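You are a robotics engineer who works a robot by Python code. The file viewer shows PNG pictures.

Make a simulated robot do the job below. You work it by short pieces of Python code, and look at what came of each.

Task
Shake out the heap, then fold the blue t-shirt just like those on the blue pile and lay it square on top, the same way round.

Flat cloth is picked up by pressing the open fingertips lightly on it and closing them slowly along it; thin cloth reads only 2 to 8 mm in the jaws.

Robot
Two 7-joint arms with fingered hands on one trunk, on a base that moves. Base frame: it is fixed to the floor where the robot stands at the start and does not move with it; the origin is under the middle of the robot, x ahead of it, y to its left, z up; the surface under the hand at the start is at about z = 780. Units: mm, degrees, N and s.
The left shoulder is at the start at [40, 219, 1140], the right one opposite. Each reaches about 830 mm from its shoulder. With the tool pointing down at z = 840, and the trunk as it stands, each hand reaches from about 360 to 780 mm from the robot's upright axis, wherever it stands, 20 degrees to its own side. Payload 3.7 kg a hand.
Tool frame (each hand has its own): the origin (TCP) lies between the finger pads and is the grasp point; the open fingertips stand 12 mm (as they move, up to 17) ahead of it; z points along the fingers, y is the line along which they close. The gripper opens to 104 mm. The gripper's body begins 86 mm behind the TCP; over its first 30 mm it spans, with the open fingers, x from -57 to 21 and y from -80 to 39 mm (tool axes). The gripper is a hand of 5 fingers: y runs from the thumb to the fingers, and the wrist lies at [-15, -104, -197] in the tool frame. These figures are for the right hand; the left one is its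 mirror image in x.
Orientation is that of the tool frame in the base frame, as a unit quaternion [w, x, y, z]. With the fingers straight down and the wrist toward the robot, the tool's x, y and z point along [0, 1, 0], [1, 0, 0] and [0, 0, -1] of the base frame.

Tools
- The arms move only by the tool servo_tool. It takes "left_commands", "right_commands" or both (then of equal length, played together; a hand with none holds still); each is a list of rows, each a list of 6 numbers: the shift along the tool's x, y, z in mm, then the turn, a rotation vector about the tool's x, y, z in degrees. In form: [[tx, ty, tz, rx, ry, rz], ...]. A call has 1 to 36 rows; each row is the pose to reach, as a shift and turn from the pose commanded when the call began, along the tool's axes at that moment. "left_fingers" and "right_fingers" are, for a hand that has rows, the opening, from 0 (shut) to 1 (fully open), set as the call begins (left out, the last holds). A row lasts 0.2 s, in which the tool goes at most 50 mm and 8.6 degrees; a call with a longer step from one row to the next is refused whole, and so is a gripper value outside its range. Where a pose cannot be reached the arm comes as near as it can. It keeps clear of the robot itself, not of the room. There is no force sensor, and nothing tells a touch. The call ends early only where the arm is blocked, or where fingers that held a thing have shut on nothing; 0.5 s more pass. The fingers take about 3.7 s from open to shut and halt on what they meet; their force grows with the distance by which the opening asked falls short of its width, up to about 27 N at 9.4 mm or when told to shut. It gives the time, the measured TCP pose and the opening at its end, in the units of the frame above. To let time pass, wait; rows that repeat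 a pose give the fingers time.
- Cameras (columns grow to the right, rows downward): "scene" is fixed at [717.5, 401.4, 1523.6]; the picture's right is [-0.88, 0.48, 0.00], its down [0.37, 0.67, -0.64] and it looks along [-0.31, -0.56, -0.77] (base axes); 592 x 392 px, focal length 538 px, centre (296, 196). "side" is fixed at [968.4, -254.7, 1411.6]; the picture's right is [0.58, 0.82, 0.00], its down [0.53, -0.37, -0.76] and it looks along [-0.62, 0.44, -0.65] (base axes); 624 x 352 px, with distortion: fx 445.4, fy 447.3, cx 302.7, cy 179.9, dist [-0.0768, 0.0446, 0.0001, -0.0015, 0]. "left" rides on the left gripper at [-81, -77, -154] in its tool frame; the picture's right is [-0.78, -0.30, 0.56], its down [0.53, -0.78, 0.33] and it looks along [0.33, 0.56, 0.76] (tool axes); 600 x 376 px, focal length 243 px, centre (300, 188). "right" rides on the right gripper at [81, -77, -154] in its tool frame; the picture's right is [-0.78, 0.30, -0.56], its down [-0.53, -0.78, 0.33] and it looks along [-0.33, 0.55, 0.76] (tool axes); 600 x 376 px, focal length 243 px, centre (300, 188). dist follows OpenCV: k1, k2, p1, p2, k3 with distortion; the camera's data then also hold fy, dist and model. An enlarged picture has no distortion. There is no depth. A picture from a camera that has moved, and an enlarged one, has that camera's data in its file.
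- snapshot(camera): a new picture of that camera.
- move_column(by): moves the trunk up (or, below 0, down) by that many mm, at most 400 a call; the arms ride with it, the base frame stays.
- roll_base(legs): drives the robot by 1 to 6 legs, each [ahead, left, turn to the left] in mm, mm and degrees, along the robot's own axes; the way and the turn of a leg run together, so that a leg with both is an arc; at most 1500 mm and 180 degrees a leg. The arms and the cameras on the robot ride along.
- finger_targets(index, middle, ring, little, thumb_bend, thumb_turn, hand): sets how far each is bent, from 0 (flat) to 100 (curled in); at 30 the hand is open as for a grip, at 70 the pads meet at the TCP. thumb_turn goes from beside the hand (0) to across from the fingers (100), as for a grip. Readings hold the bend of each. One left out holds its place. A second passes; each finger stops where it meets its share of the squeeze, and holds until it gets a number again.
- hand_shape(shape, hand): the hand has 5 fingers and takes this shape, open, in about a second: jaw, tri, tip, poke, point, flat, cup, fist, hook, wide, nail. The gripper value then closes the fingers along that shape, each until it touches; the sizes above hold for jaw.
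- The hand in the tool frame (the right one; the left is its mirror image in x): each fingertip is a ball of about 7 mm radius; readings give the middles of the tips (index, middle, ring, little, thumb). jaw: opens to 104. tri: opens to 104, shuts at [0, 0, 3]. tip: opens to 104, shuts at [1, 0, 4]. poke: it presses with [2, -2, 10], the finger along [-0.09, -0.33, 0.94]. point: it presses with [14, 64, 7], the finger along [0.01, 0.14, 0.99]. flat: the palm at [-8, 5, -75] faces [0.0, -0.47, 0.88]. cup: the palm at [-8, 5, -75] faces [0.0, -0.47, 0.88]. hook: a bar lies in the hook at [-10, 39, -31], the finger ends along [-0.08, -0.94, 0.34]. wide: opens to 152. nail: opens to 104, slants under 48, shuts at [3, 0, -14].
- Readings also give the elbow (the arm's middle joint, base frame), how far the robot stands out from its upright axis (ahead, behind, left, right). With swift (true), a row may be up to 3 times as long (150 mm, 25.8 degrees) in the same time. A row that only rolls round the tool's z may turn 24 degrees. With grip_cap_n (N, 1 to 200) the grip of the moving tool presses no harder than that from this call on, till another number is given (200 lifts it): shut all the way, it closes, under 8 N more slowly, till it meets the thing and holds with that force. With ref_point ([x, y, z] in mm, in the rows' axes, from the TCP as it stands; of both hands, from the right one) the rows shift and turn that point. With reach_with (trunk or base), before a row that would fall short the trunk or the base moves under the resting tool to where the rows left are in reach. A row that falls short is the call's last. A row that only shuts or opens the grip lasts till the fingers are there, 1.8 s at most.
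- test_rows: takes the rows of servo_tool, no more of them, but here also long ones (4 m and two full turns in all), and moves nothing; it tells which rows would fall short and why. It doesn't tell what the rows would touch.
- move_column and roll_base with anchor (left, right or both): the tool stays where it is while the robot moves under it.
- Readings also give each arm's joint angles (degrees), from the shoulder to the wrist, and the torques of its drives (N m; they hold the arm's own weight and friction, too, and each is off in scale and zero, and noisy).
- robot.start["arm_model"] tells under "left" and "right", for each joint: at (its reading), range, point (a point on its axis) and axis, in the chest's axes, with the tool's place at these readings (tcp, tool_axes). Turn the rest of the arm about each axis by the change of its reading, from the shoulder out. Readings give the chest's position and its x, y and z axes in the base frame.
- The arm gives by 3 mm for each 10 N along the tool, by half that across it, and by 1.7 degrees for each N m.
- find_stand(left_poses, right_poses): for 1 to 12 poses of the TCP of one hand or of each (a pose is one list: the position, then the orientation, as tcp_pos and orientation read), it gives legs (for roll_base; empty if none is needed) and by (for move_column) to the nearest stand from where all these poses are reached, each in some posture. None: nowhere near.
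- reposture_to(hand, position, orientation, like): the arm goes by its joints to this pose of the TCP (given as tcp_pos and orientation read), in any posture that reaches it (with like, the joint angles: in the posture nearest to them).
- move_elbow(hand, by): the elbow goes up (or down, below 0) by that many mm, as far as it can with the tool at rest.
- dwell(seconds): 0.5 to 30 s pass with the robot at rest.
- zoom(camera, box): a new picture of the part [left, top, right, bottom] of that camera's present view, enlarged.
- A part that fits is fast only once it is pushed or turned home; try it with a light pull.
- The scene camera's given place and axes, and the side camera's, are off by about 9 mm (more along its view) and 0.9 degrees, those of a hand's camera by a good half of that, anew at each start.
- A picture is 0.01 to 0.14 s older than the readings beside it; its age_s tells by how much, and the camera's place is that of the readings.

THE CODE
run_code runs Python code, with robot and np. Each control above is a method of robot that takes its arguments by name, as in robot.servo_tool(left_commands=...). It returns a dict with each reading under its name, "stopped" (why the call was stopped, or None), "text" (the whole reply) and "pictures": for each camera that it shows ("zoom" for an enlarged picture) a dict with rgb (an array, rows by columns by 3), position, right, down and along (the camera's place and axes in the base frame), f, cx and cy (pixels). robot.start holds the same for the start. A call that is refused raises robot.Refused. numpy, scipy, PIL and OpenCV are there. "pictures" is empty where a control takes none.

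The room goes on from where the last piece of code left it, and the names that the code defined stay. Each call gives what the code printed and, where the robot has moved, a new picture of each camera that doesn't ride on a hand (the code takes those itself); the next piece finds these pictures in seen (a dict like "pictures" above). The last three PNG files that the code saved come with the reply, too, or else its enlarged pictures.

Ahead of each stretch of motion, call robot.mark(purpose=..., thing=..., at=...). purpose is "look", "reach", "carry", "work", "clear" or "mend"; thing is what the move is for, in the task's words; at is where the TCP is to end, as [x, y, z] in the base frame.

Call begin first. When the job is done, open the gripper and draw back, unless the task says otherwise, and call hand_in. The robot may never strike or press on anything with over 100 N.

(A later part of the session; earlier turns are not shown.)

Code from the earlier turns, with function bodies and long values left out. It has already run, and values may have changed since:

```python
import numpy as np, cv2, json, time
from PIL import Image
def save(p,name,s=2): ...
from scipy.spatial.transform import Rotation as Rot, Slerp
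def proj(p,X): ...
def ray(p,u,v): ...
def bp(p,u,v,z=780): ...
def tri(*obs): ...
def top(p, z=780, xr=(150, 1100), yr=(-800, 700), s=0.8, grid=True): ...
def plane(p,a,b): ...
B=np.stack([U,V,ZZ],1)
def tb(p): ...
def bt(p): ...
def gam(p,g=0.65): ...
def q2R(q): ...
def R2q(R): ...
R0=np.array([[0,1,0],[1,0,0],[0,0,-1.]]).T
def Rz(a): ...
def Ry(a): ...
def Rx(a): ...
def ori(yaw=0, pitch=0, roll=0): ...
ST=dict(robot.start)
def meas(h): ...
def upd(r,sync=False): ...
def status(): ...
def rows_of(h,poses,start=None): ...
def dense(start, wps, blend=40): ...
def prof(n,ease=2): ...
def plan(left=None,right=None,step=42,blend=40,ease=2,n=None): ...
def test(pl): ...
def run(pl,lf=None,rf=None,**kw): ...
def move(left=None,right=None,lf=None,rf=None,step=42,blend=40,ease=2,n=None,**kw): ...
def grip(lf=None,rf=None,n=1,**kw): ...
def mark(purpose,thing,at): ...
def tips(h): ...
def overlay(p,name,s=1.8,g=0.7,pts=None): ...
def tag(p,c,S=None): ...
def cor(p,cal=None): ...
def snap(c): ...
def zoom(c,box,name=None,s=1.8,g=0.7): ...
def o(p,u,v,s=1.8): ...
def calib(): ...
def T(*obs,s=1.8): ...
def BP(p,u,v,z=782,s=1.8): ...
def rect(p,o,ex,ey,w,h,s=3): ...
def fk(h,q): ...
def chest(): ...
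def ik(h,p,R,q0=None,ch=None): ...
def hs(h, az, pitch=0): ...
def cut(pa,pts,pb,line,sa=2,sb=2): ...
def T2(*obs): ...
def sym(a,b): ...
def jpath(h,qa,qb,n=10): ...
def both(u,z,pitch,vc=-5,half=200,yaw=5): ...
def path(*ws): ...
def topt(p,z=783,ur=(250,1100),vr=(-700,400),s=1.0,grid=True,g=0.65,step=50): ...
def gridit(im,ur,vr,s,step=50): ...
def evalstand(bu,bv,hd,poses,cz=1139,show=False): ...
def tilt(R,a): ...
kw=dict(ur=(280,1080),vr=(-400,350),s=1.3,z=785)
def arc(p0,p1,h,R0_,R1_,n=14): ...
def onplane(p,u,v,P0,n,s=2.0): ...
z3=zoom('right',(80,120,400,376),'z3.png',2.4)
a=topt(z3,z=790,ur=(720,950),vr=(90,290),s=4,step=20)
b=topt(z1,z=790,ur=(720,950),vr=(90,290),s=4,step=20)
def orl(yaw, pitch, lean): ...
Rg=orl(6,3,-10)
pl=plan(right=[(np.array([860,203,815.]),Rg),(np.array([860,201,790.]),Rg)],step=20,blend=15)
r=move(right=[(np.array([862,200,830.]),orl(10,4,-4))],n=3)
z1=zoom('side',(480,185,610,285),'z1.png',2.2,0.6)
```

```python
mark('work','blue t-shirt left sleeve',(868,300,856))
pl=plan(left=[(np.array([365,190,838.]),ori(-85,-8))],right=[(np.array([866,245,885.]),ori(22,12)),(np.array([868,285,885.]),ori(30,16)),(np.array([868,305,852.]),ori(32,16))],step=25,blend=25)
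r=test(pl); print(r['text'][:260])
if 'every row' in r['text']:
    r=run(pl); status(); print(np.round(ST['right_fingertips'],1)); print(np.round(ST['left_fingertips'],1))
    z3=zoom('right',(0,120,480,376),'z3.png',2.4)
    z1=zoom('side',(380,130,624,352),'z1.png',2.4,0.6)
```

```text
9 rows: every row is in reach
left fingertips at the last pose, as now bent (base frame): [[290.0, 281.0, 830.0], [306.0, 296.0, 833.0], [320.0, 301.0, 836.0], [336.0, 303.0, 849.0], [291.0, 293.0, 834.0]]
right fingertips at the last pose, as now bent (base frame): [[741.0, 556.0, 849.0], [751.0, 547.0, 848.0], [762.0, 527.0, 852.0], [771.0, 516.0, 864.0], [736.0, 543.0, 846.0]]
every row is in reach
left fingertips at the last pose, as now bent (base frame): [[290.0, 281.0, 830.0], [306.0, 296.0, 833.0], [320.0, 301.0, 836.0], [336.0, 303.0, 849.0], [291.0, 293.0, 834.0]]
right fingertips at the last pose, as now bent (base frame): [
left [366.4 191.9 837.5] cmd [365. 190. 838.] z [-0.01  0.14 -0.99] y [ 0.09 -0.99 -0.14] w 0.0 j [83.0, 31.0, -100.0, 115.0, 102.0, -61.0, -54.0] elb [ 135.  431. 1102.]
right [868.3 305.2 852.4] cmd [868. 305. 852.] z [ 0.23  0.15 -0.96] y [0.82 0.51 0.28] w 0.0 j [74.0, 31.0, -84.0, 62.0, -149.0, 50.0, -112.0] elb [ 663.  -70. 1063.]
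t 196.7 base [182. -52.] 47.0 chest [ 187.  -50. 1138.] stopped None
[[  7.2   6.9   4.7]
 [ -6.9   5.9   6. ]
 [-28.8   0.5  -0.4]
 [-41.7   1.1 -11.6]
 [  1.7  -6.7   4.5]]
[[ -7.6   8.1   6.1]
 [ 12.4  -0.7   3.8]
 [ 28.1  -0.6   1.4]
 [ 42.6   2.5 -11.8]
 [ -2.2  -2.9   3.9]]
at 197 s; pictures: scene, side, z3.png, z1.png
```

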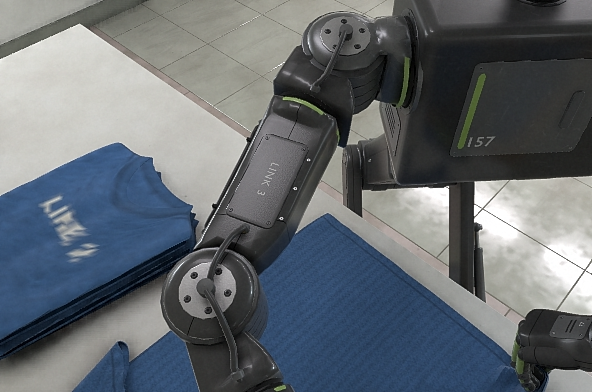

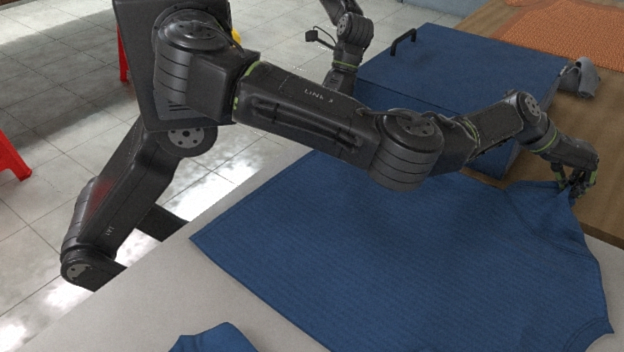

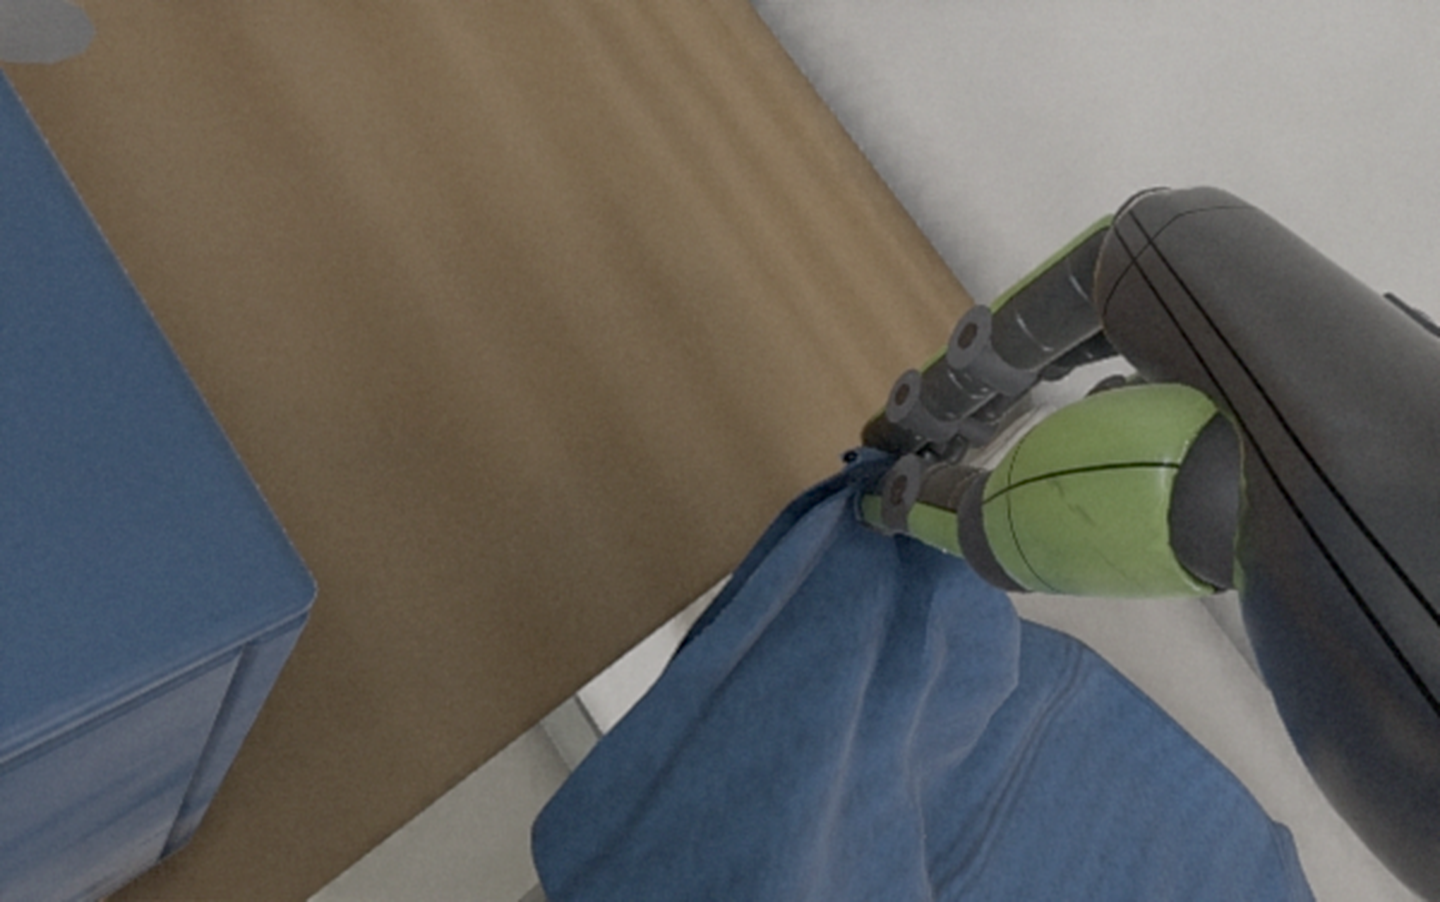

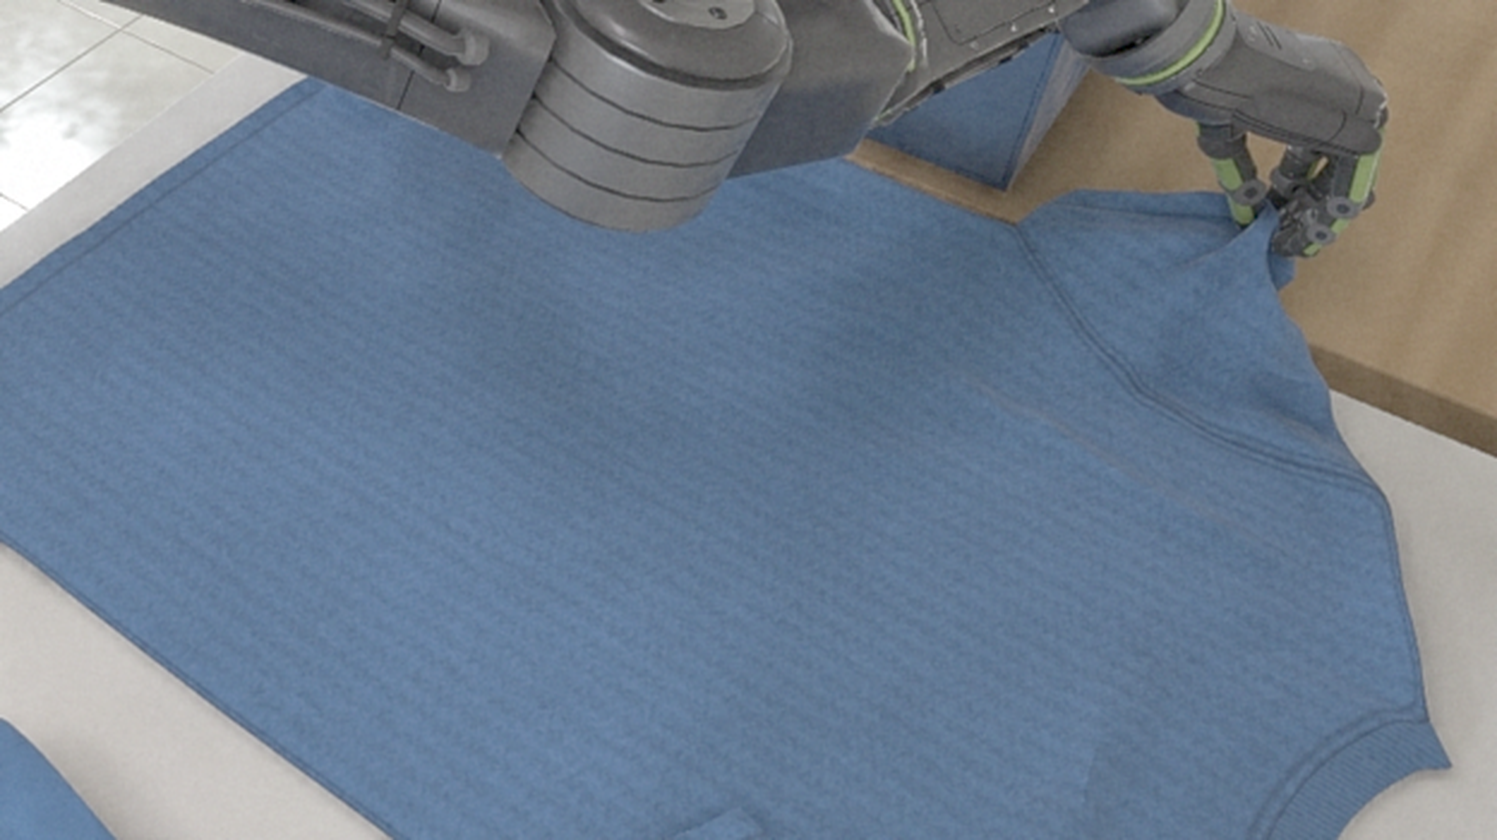

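```python
ps=snap('scene'); pd=snap('side')
a=topt(ps,**kw); b=topt(pd,**kw)
Image.fromarray(np.hstack([np.array(a),np.array(b)])).save('t.png')
print('shoulder',T2((z3,1085,645,2.4),(z1,1388,500,2.4)))
print('collar tip',BP(z1,1450,768,784,2.4), T2((z3,1285,828,2.4),(z1,1450,768,2.4)))
print('under corner',T2((z3,532,830,2.4),(z1,1075,192,2.4)))
print('armpit',[BP(z1,1018,226,zz,2.4).round() for zz in (800,815,830)])
```

```text
[965.9 204.1 788.2] [[-0.7, 1.5], [1.5, -0.4]]
shoulder [965.89277501 204.06366658 788.22112667]
[1017.7   74.   777.9] [[-0.7, 1.9], [2.3, -0.4]]
collar tip [1014.41628686   66.3230176   784.        ] [1017.74714432   74.0263702   777.86420019]
[775.6 297.6 820. ] [[4.9, -6.3], [-2.1, -0.1]]
under corner [775.60202348 297.59996923 819.98908295]
armpit [array([760., 277., 800.]), array([762., 258., 815.]), array([764., 238., 830.])]
at 197 s; pictures: t.png
```

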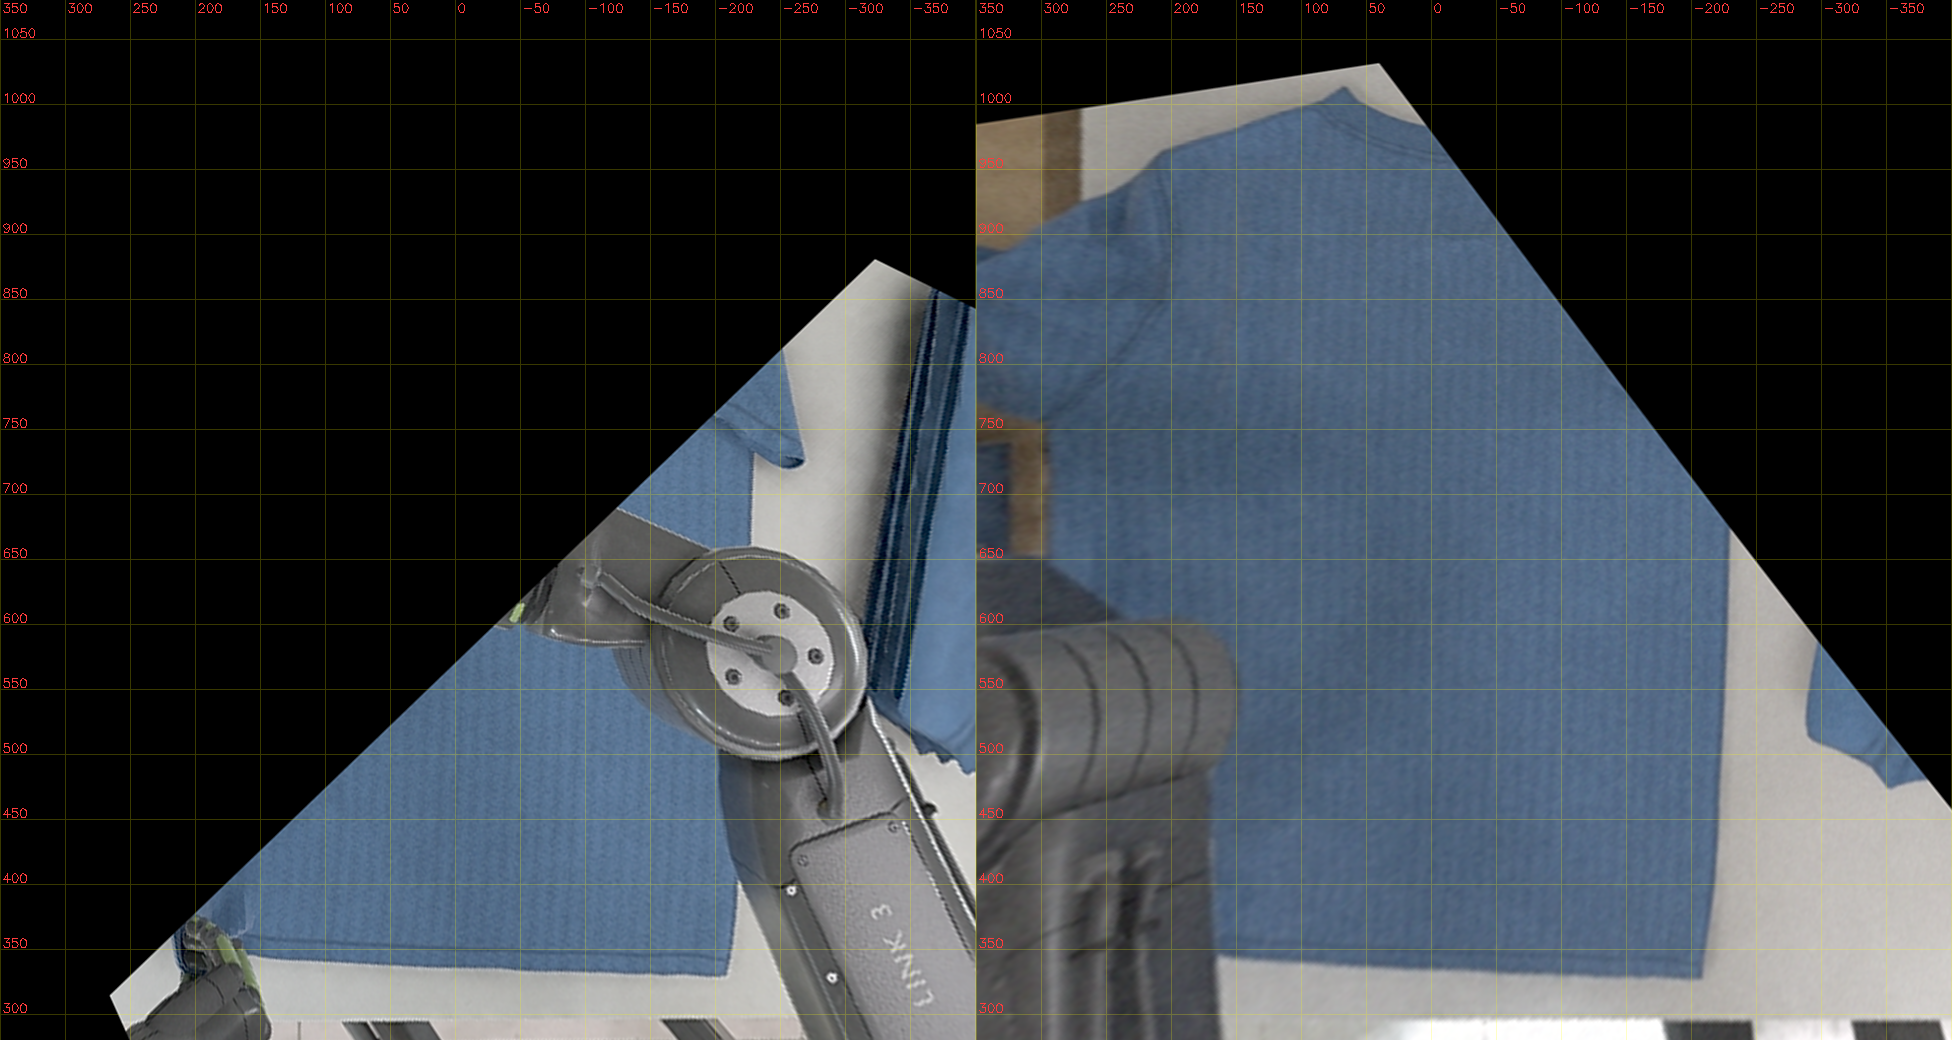

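```python
def tst(pl):
    r=robot.test_rows(**{h+'_commands':rows_of(h,v) for h,v in pl.items()}); t=r['text']; return t.split('\n')[0][:230]
A=np.array
for ye,pe,le,lp in [(10,8,30,-25),(10,8,20,-20),(20,8,25,-15),(0,5,15,-10)]:
    L=[(A([358,170,853.]),ori(-85,-8)),(A([353,122,846.]),ori(-85,(lp-8)/2)),(A([351,80,810.]),ori(-85,lp))]
    Rr=[(A([865,240,885.]),orl(28,12,3)),(A([861,140,897.]),orl((28+ye)/2,10,le*0.4)),(A([857,40,872.]),orl(ye,pe,le*0.75)),(A([853,-42,820.]),orl(ye,pe,le))]
    pl=plan(left=L,right=Rr,step=30,blend=40)
    print(ye,pe,le,lp,len(pl['left']),tst(pl))
```

```text
10 8 30 -25 15 every row is in reach
10 8 20 -20 15 every row is in reach
20 8 25 -15 15 every row is in reach
0 5 15 -10 15 every row is in reach
at 197 s; pictures: scene, side
```

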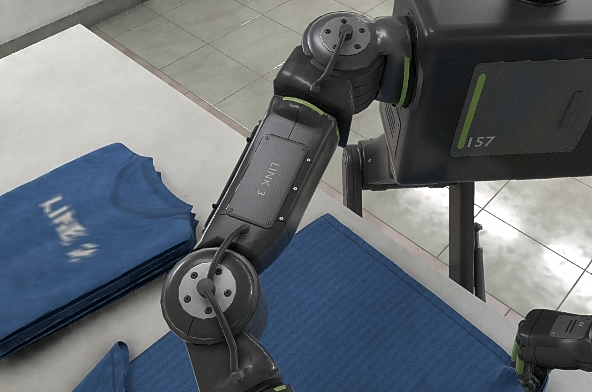

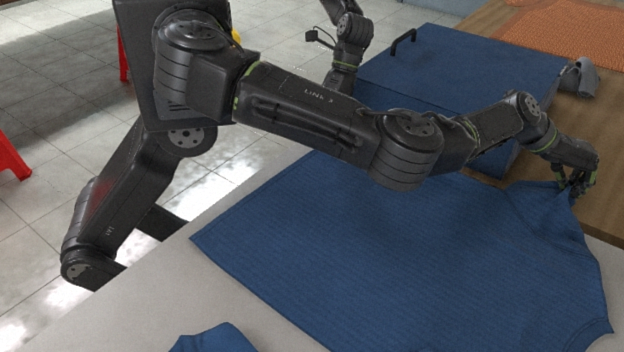

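```python
ye,pe,le,lp=10,8,30,-25
mark('work','blue t-shirt left side',(855,-5,850))
L=[(A([358,170,853.]),ori(-85,-8)),(A([353,128,848.]),ori(-85,-15)),(A([352,98,828.]),ori(-85,-21))]
Rr=[(A([865,240,885.]),orl(28,12,3)),(A([861,140,897.]),orl(19,10,12)),(A([857,45,875.]),orl(ye,pe,22)),(A([855,-5,846.]),orl(ye,pe,26))]
pl=plan(left=L,right=Rr,step=30,blend=40); print(tst(pl))
r=run(pl); status(); print(np.round(ST['left_fingertips'],1))
pl_=snap('left'); pr_=snap('right')
a=np.hstack([cv2.resize(gam(pl_,0.7),None,fx=1.5,fy=1.5),cv2.resize(gam(pr_,0.7),None,fx=1.5,fy=1.5)])
Image.fromarray(a).save('h.png')
z1=zoom('side',(280,100,624,352),'z1.png',2.4)
```

```text
every row is in reach
left [353.3  99.3 827.4] cmd [352.  98. 828.] z [-0.03  0.35 -0.94] y [ 0.08 -0.93 -0.35] w 0.0 j [88.0, 11.0, -106.0, 124.0, 84.0, -62.0, -20.0] elb [ 236.  385. 1117.]
right [855.2  -4.8 845.6] cmd [855.  -5. 846.] z [ 0.06  0.45 -0.89] y [0.99 0.11 0.12] w 0.0 j [56.0, 87.0, -80.0, 107.0, -152.0, 35.0, -74.0] elb [ 626. -363. 1118.]
t 200.8 base [182. -52.] 47.0 chest [ 187.  -53. 1136.] stopped None
[[ -7.6   8.1   6.1]
 [ 12.4  -0.7   3.8]
 [ 28.1  -0.6   1.4]
 [ 42.6   2.5 -11.8]
 [ -1.7  -2.    3.3]]
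at 201 s; pictures: scene, side, h.png, z1.png
```

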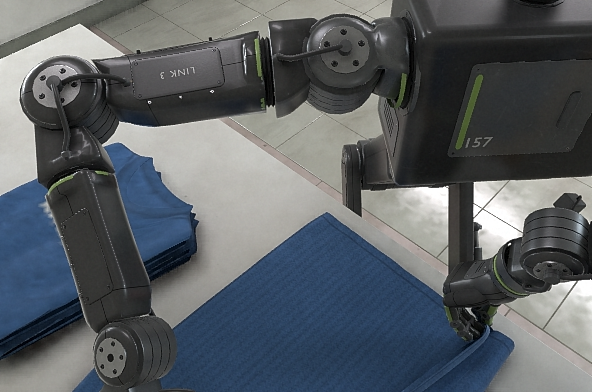

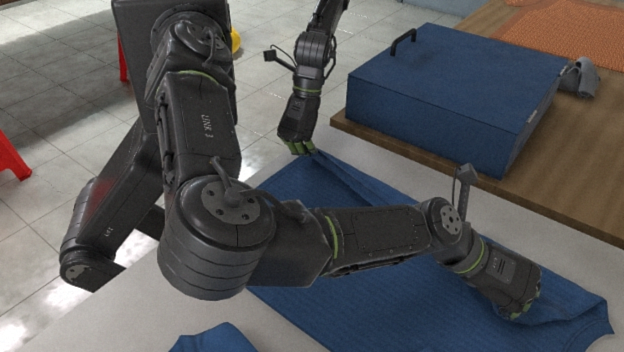

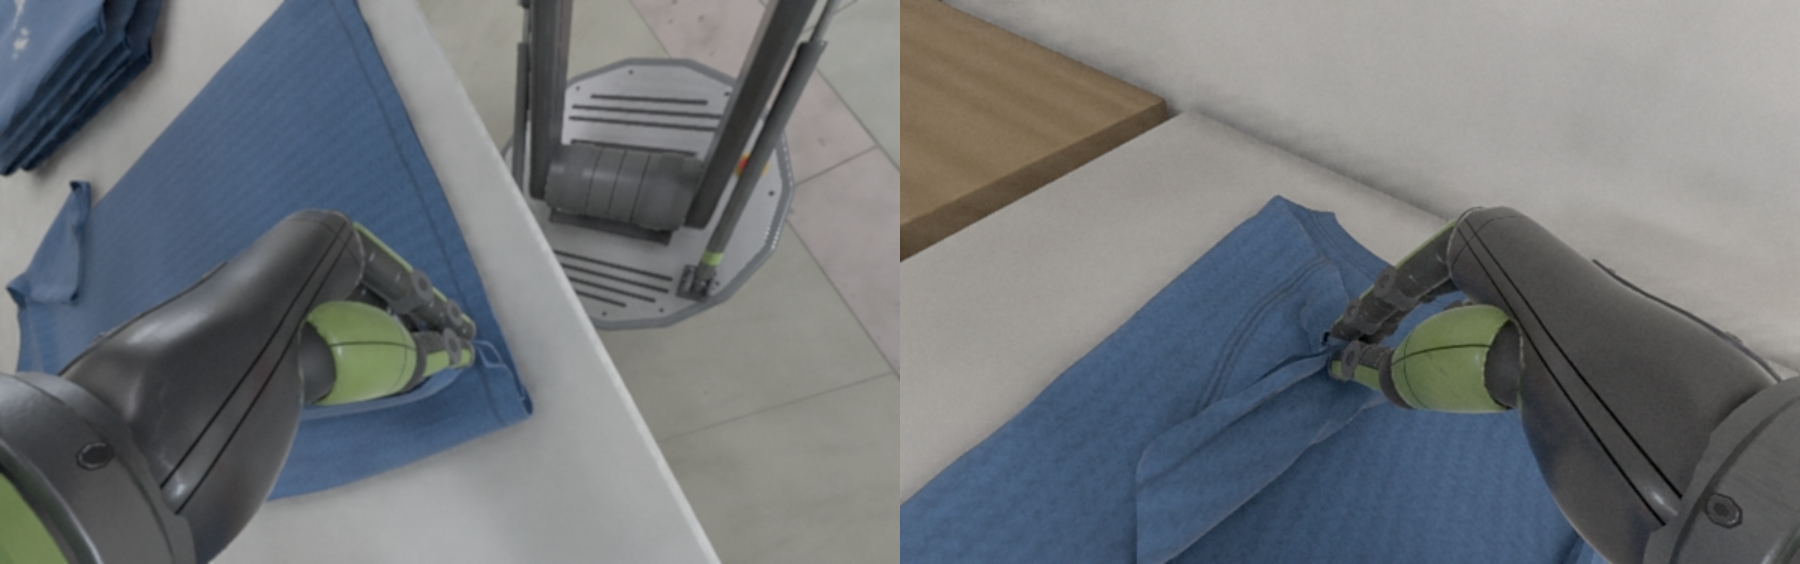

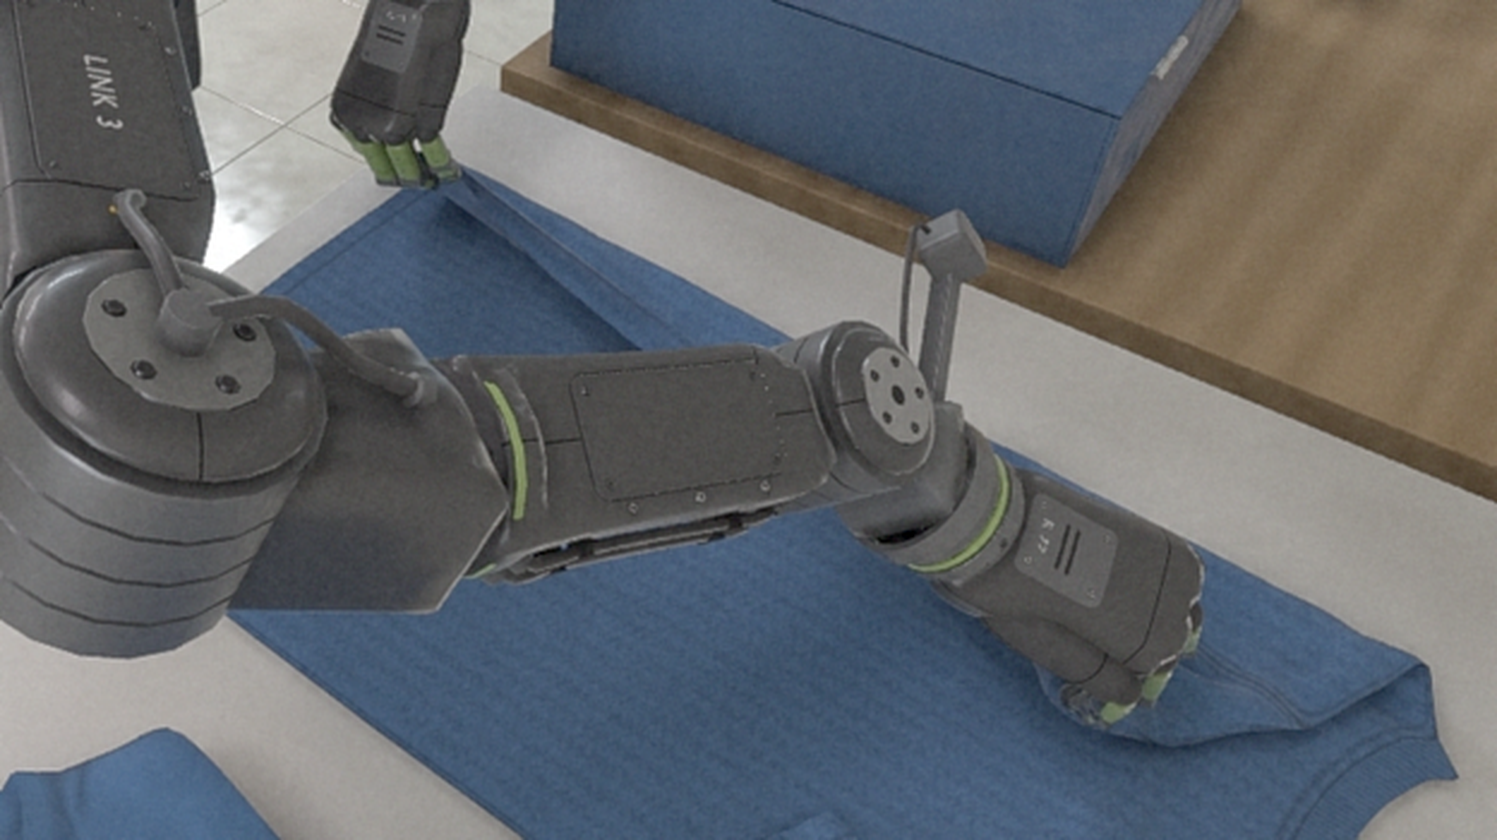

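```python
ps=snap('scene'); pd=snap('side')
k2=dict(ur=(280,1080),vr=(-150,280),s=1.3,z=790)
a=topt(pr_,**k2); b=topt(pd,**k2); c=topt(pl_,**k2); d=topt(ps,**k2)
Image.fromarray(np.hstack([np.array(x) for x in (a,b,c,d)])).save('t.png')
z3=zoom('right',(60,100,400,376),'z3.png',2.4)
```

```text
at 201 s; pictures: z3.png
```

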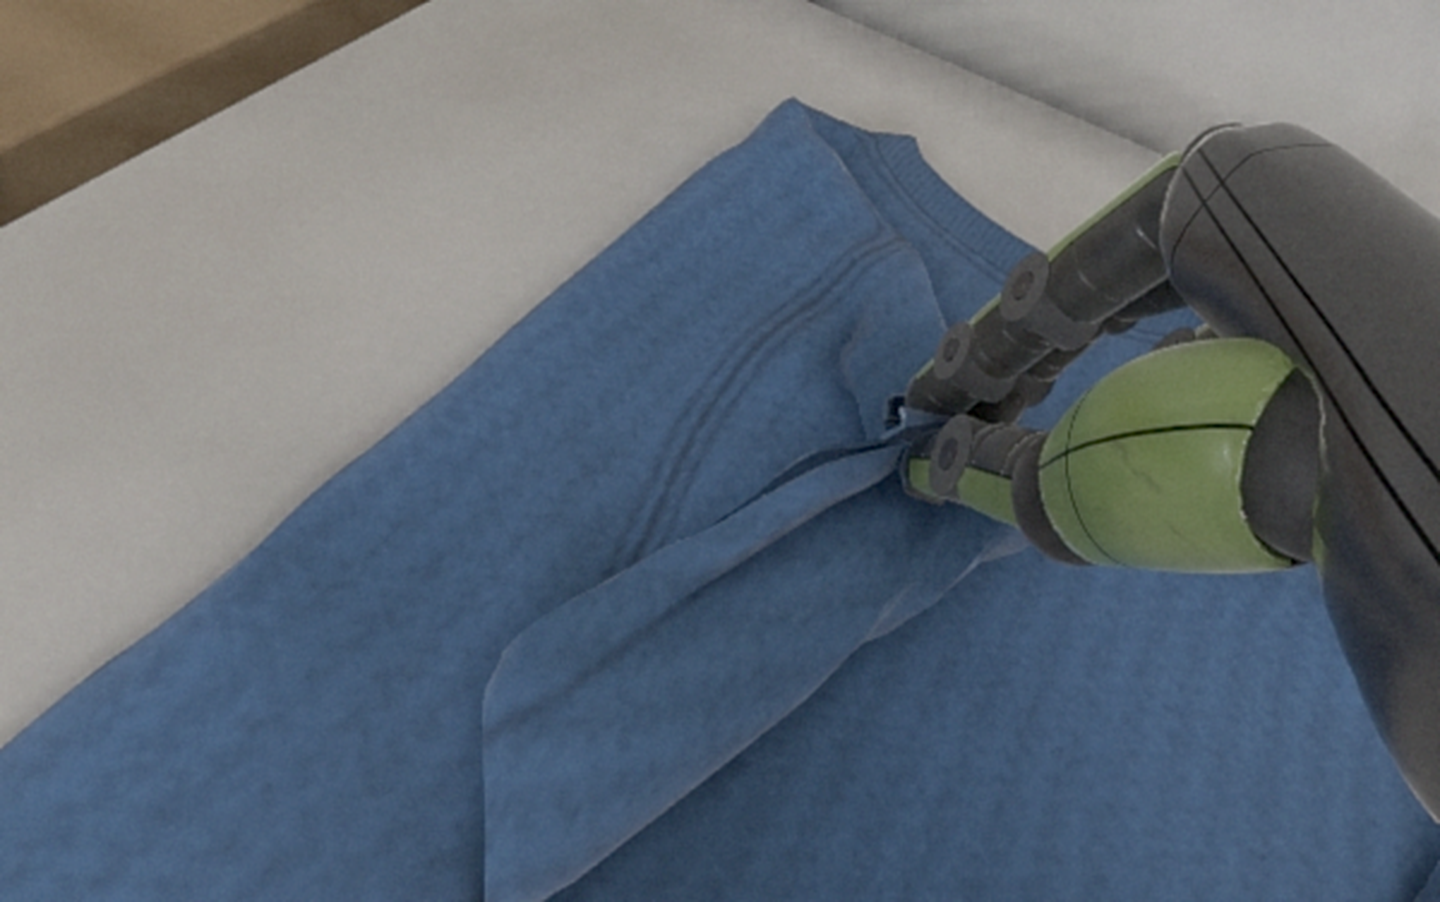

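View t.png

```text
The path t.png is not an absolute path, it should start with `/`. Maybe you meant /t.png?
```

```python
import os; print(os.getcwd())
im=np.hstack([np.array(x) for x in (a,b,c)]); print(im.shape)
Image.fromarray(im).save('t2.png')
z4=zoom('left',(130,170,380,376),'z4.png',2.2,0.6)
z2=zoom('side',(290,120,470,230),'z2.png',2.2,0.6)
```

```text
/workdir/runs/start0
(1040, 1677, 3)
at 201 s; pictures: t2.png, z4.png, z2.png
```

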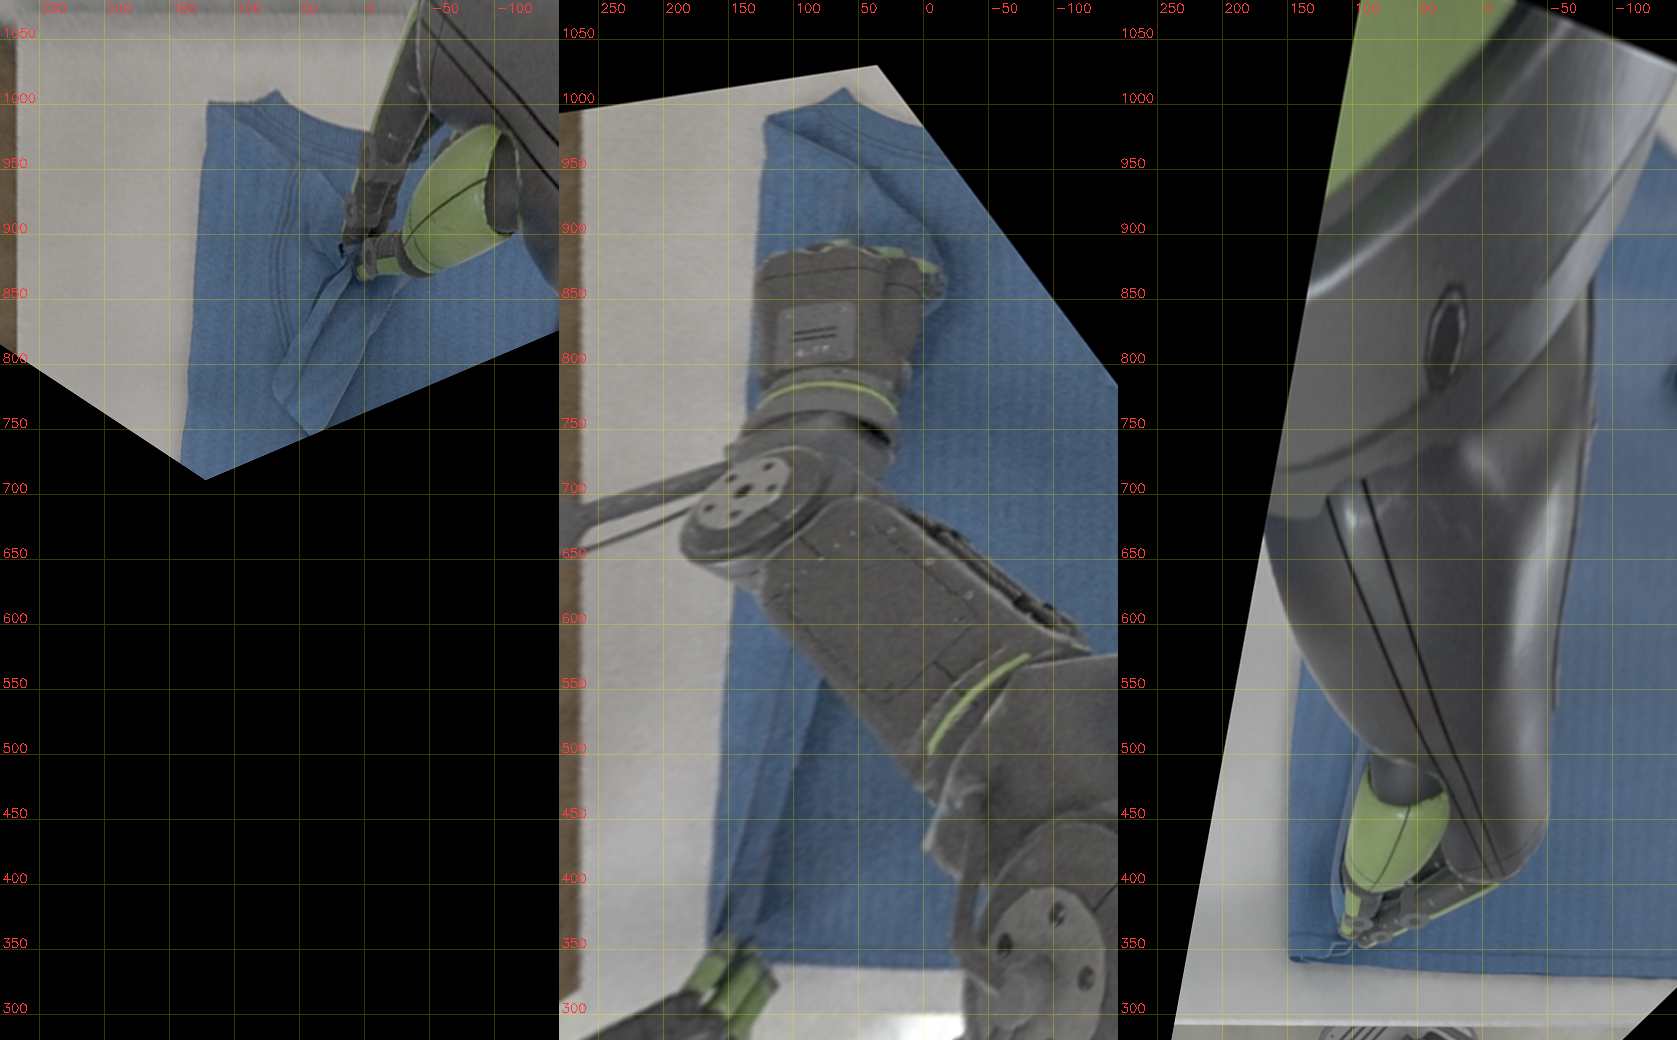

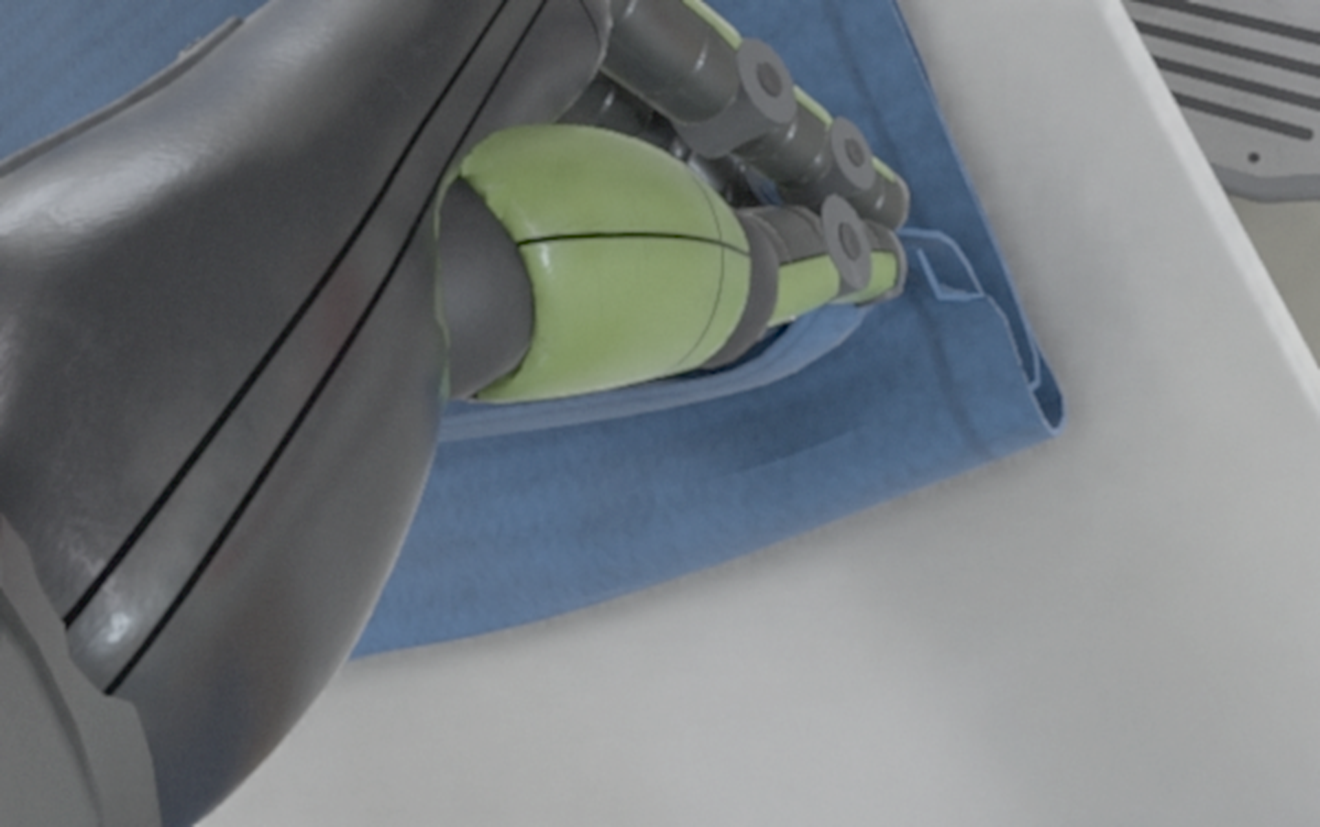

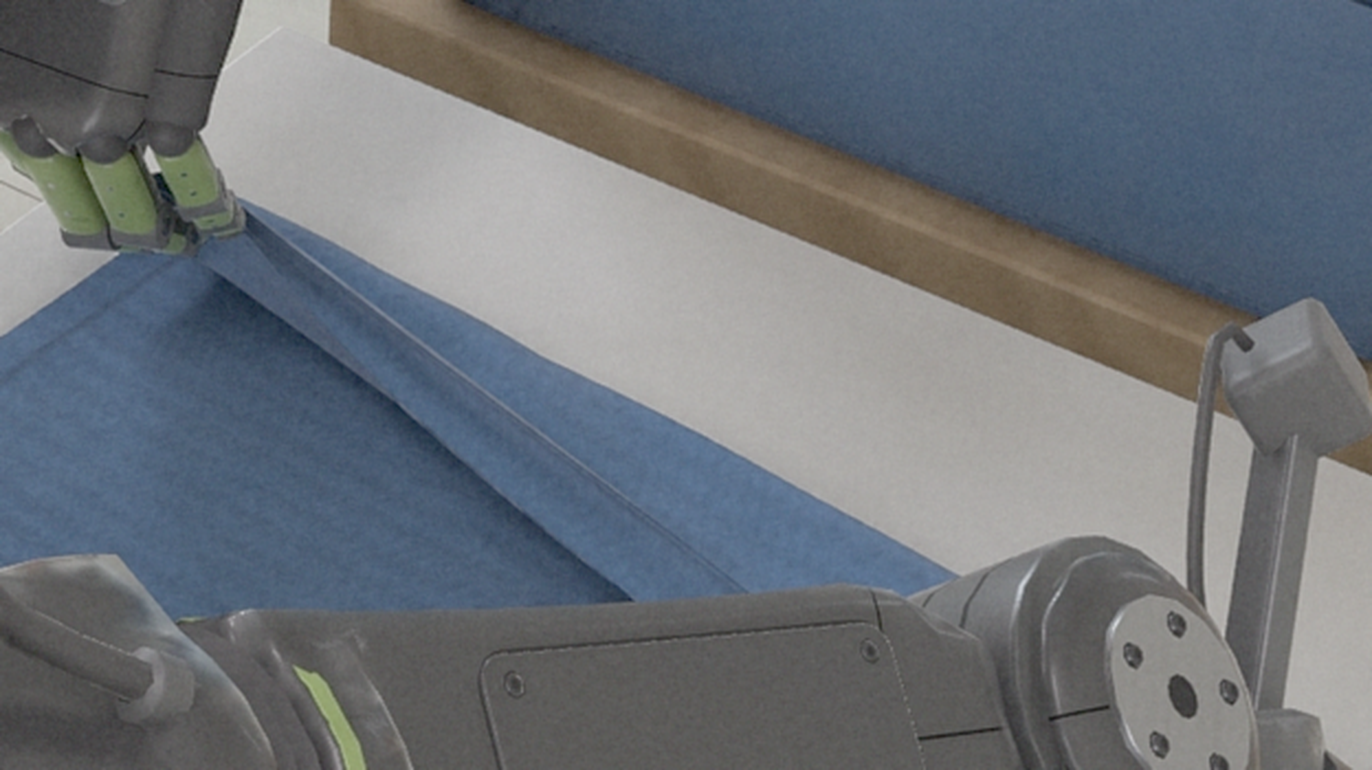

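```python
mark('work','blue t-shirt left side',(853,-58,824))
L=[(A([350,80,822.]),ori(-85,-27)),(A([349,66,812.]),ori(-85,-32))]
Rr=[(A([855,-35,840.]),orl(15,8,32)),(A([855,-58,824.]),orl(20,8,38))]
pl=plan(left=L,right=Rr,step=22,blend=20); t=tst(pl); print(t)
if 'every row' in t:
    r=run(pl); status(); print(np.round(ST['left_fingertips'],1))
    z3=zoom('right',(0,100,400,376),'z3.png',2.4)
    z4=zoom('left',(100,170,380,376),'z4.png',2.2,0.6)
    z2=zoom('side',(280,120,470,240),'z2.png',2.2,0.6)
```

```text
every row is in reach
left [350.4  67.3 811.1] cmd [349.  66. 812.] z [-0.04  0.53 -0.85] y [ 0.07 -0.84 -0.53] w 0.0 j [86.0, -4.0, -108.0, 121.0, 77.0, -73.0, -6.0] elb [ 294.  331. 1101.]
right [855.1 -58.5 823.2] cmd [855. -58. 824.] z [-0.08  0.62 -0.78] y [0.96 0.25 0.11] w 0.0 j [82.0, 94.0, -116.0, 96.0, -163.0, -1.0, -64.0] elb [ 602. -391. 1124.]
t 203.4 base [182. -52.] 47.0 chest [ 188.  -53. 1132.] stopped None
[[ -7.6   8.1   6.1]
 [ 12.4  -0.7   3.8]
 [ 28.1  -0.6   1.4]
 [ 42.6   2.5 -11.8]
 [ -1.7  -2.    3.3]]
at 204 s; pictures: scene, side, z3.png, z4.png, z2.png
```

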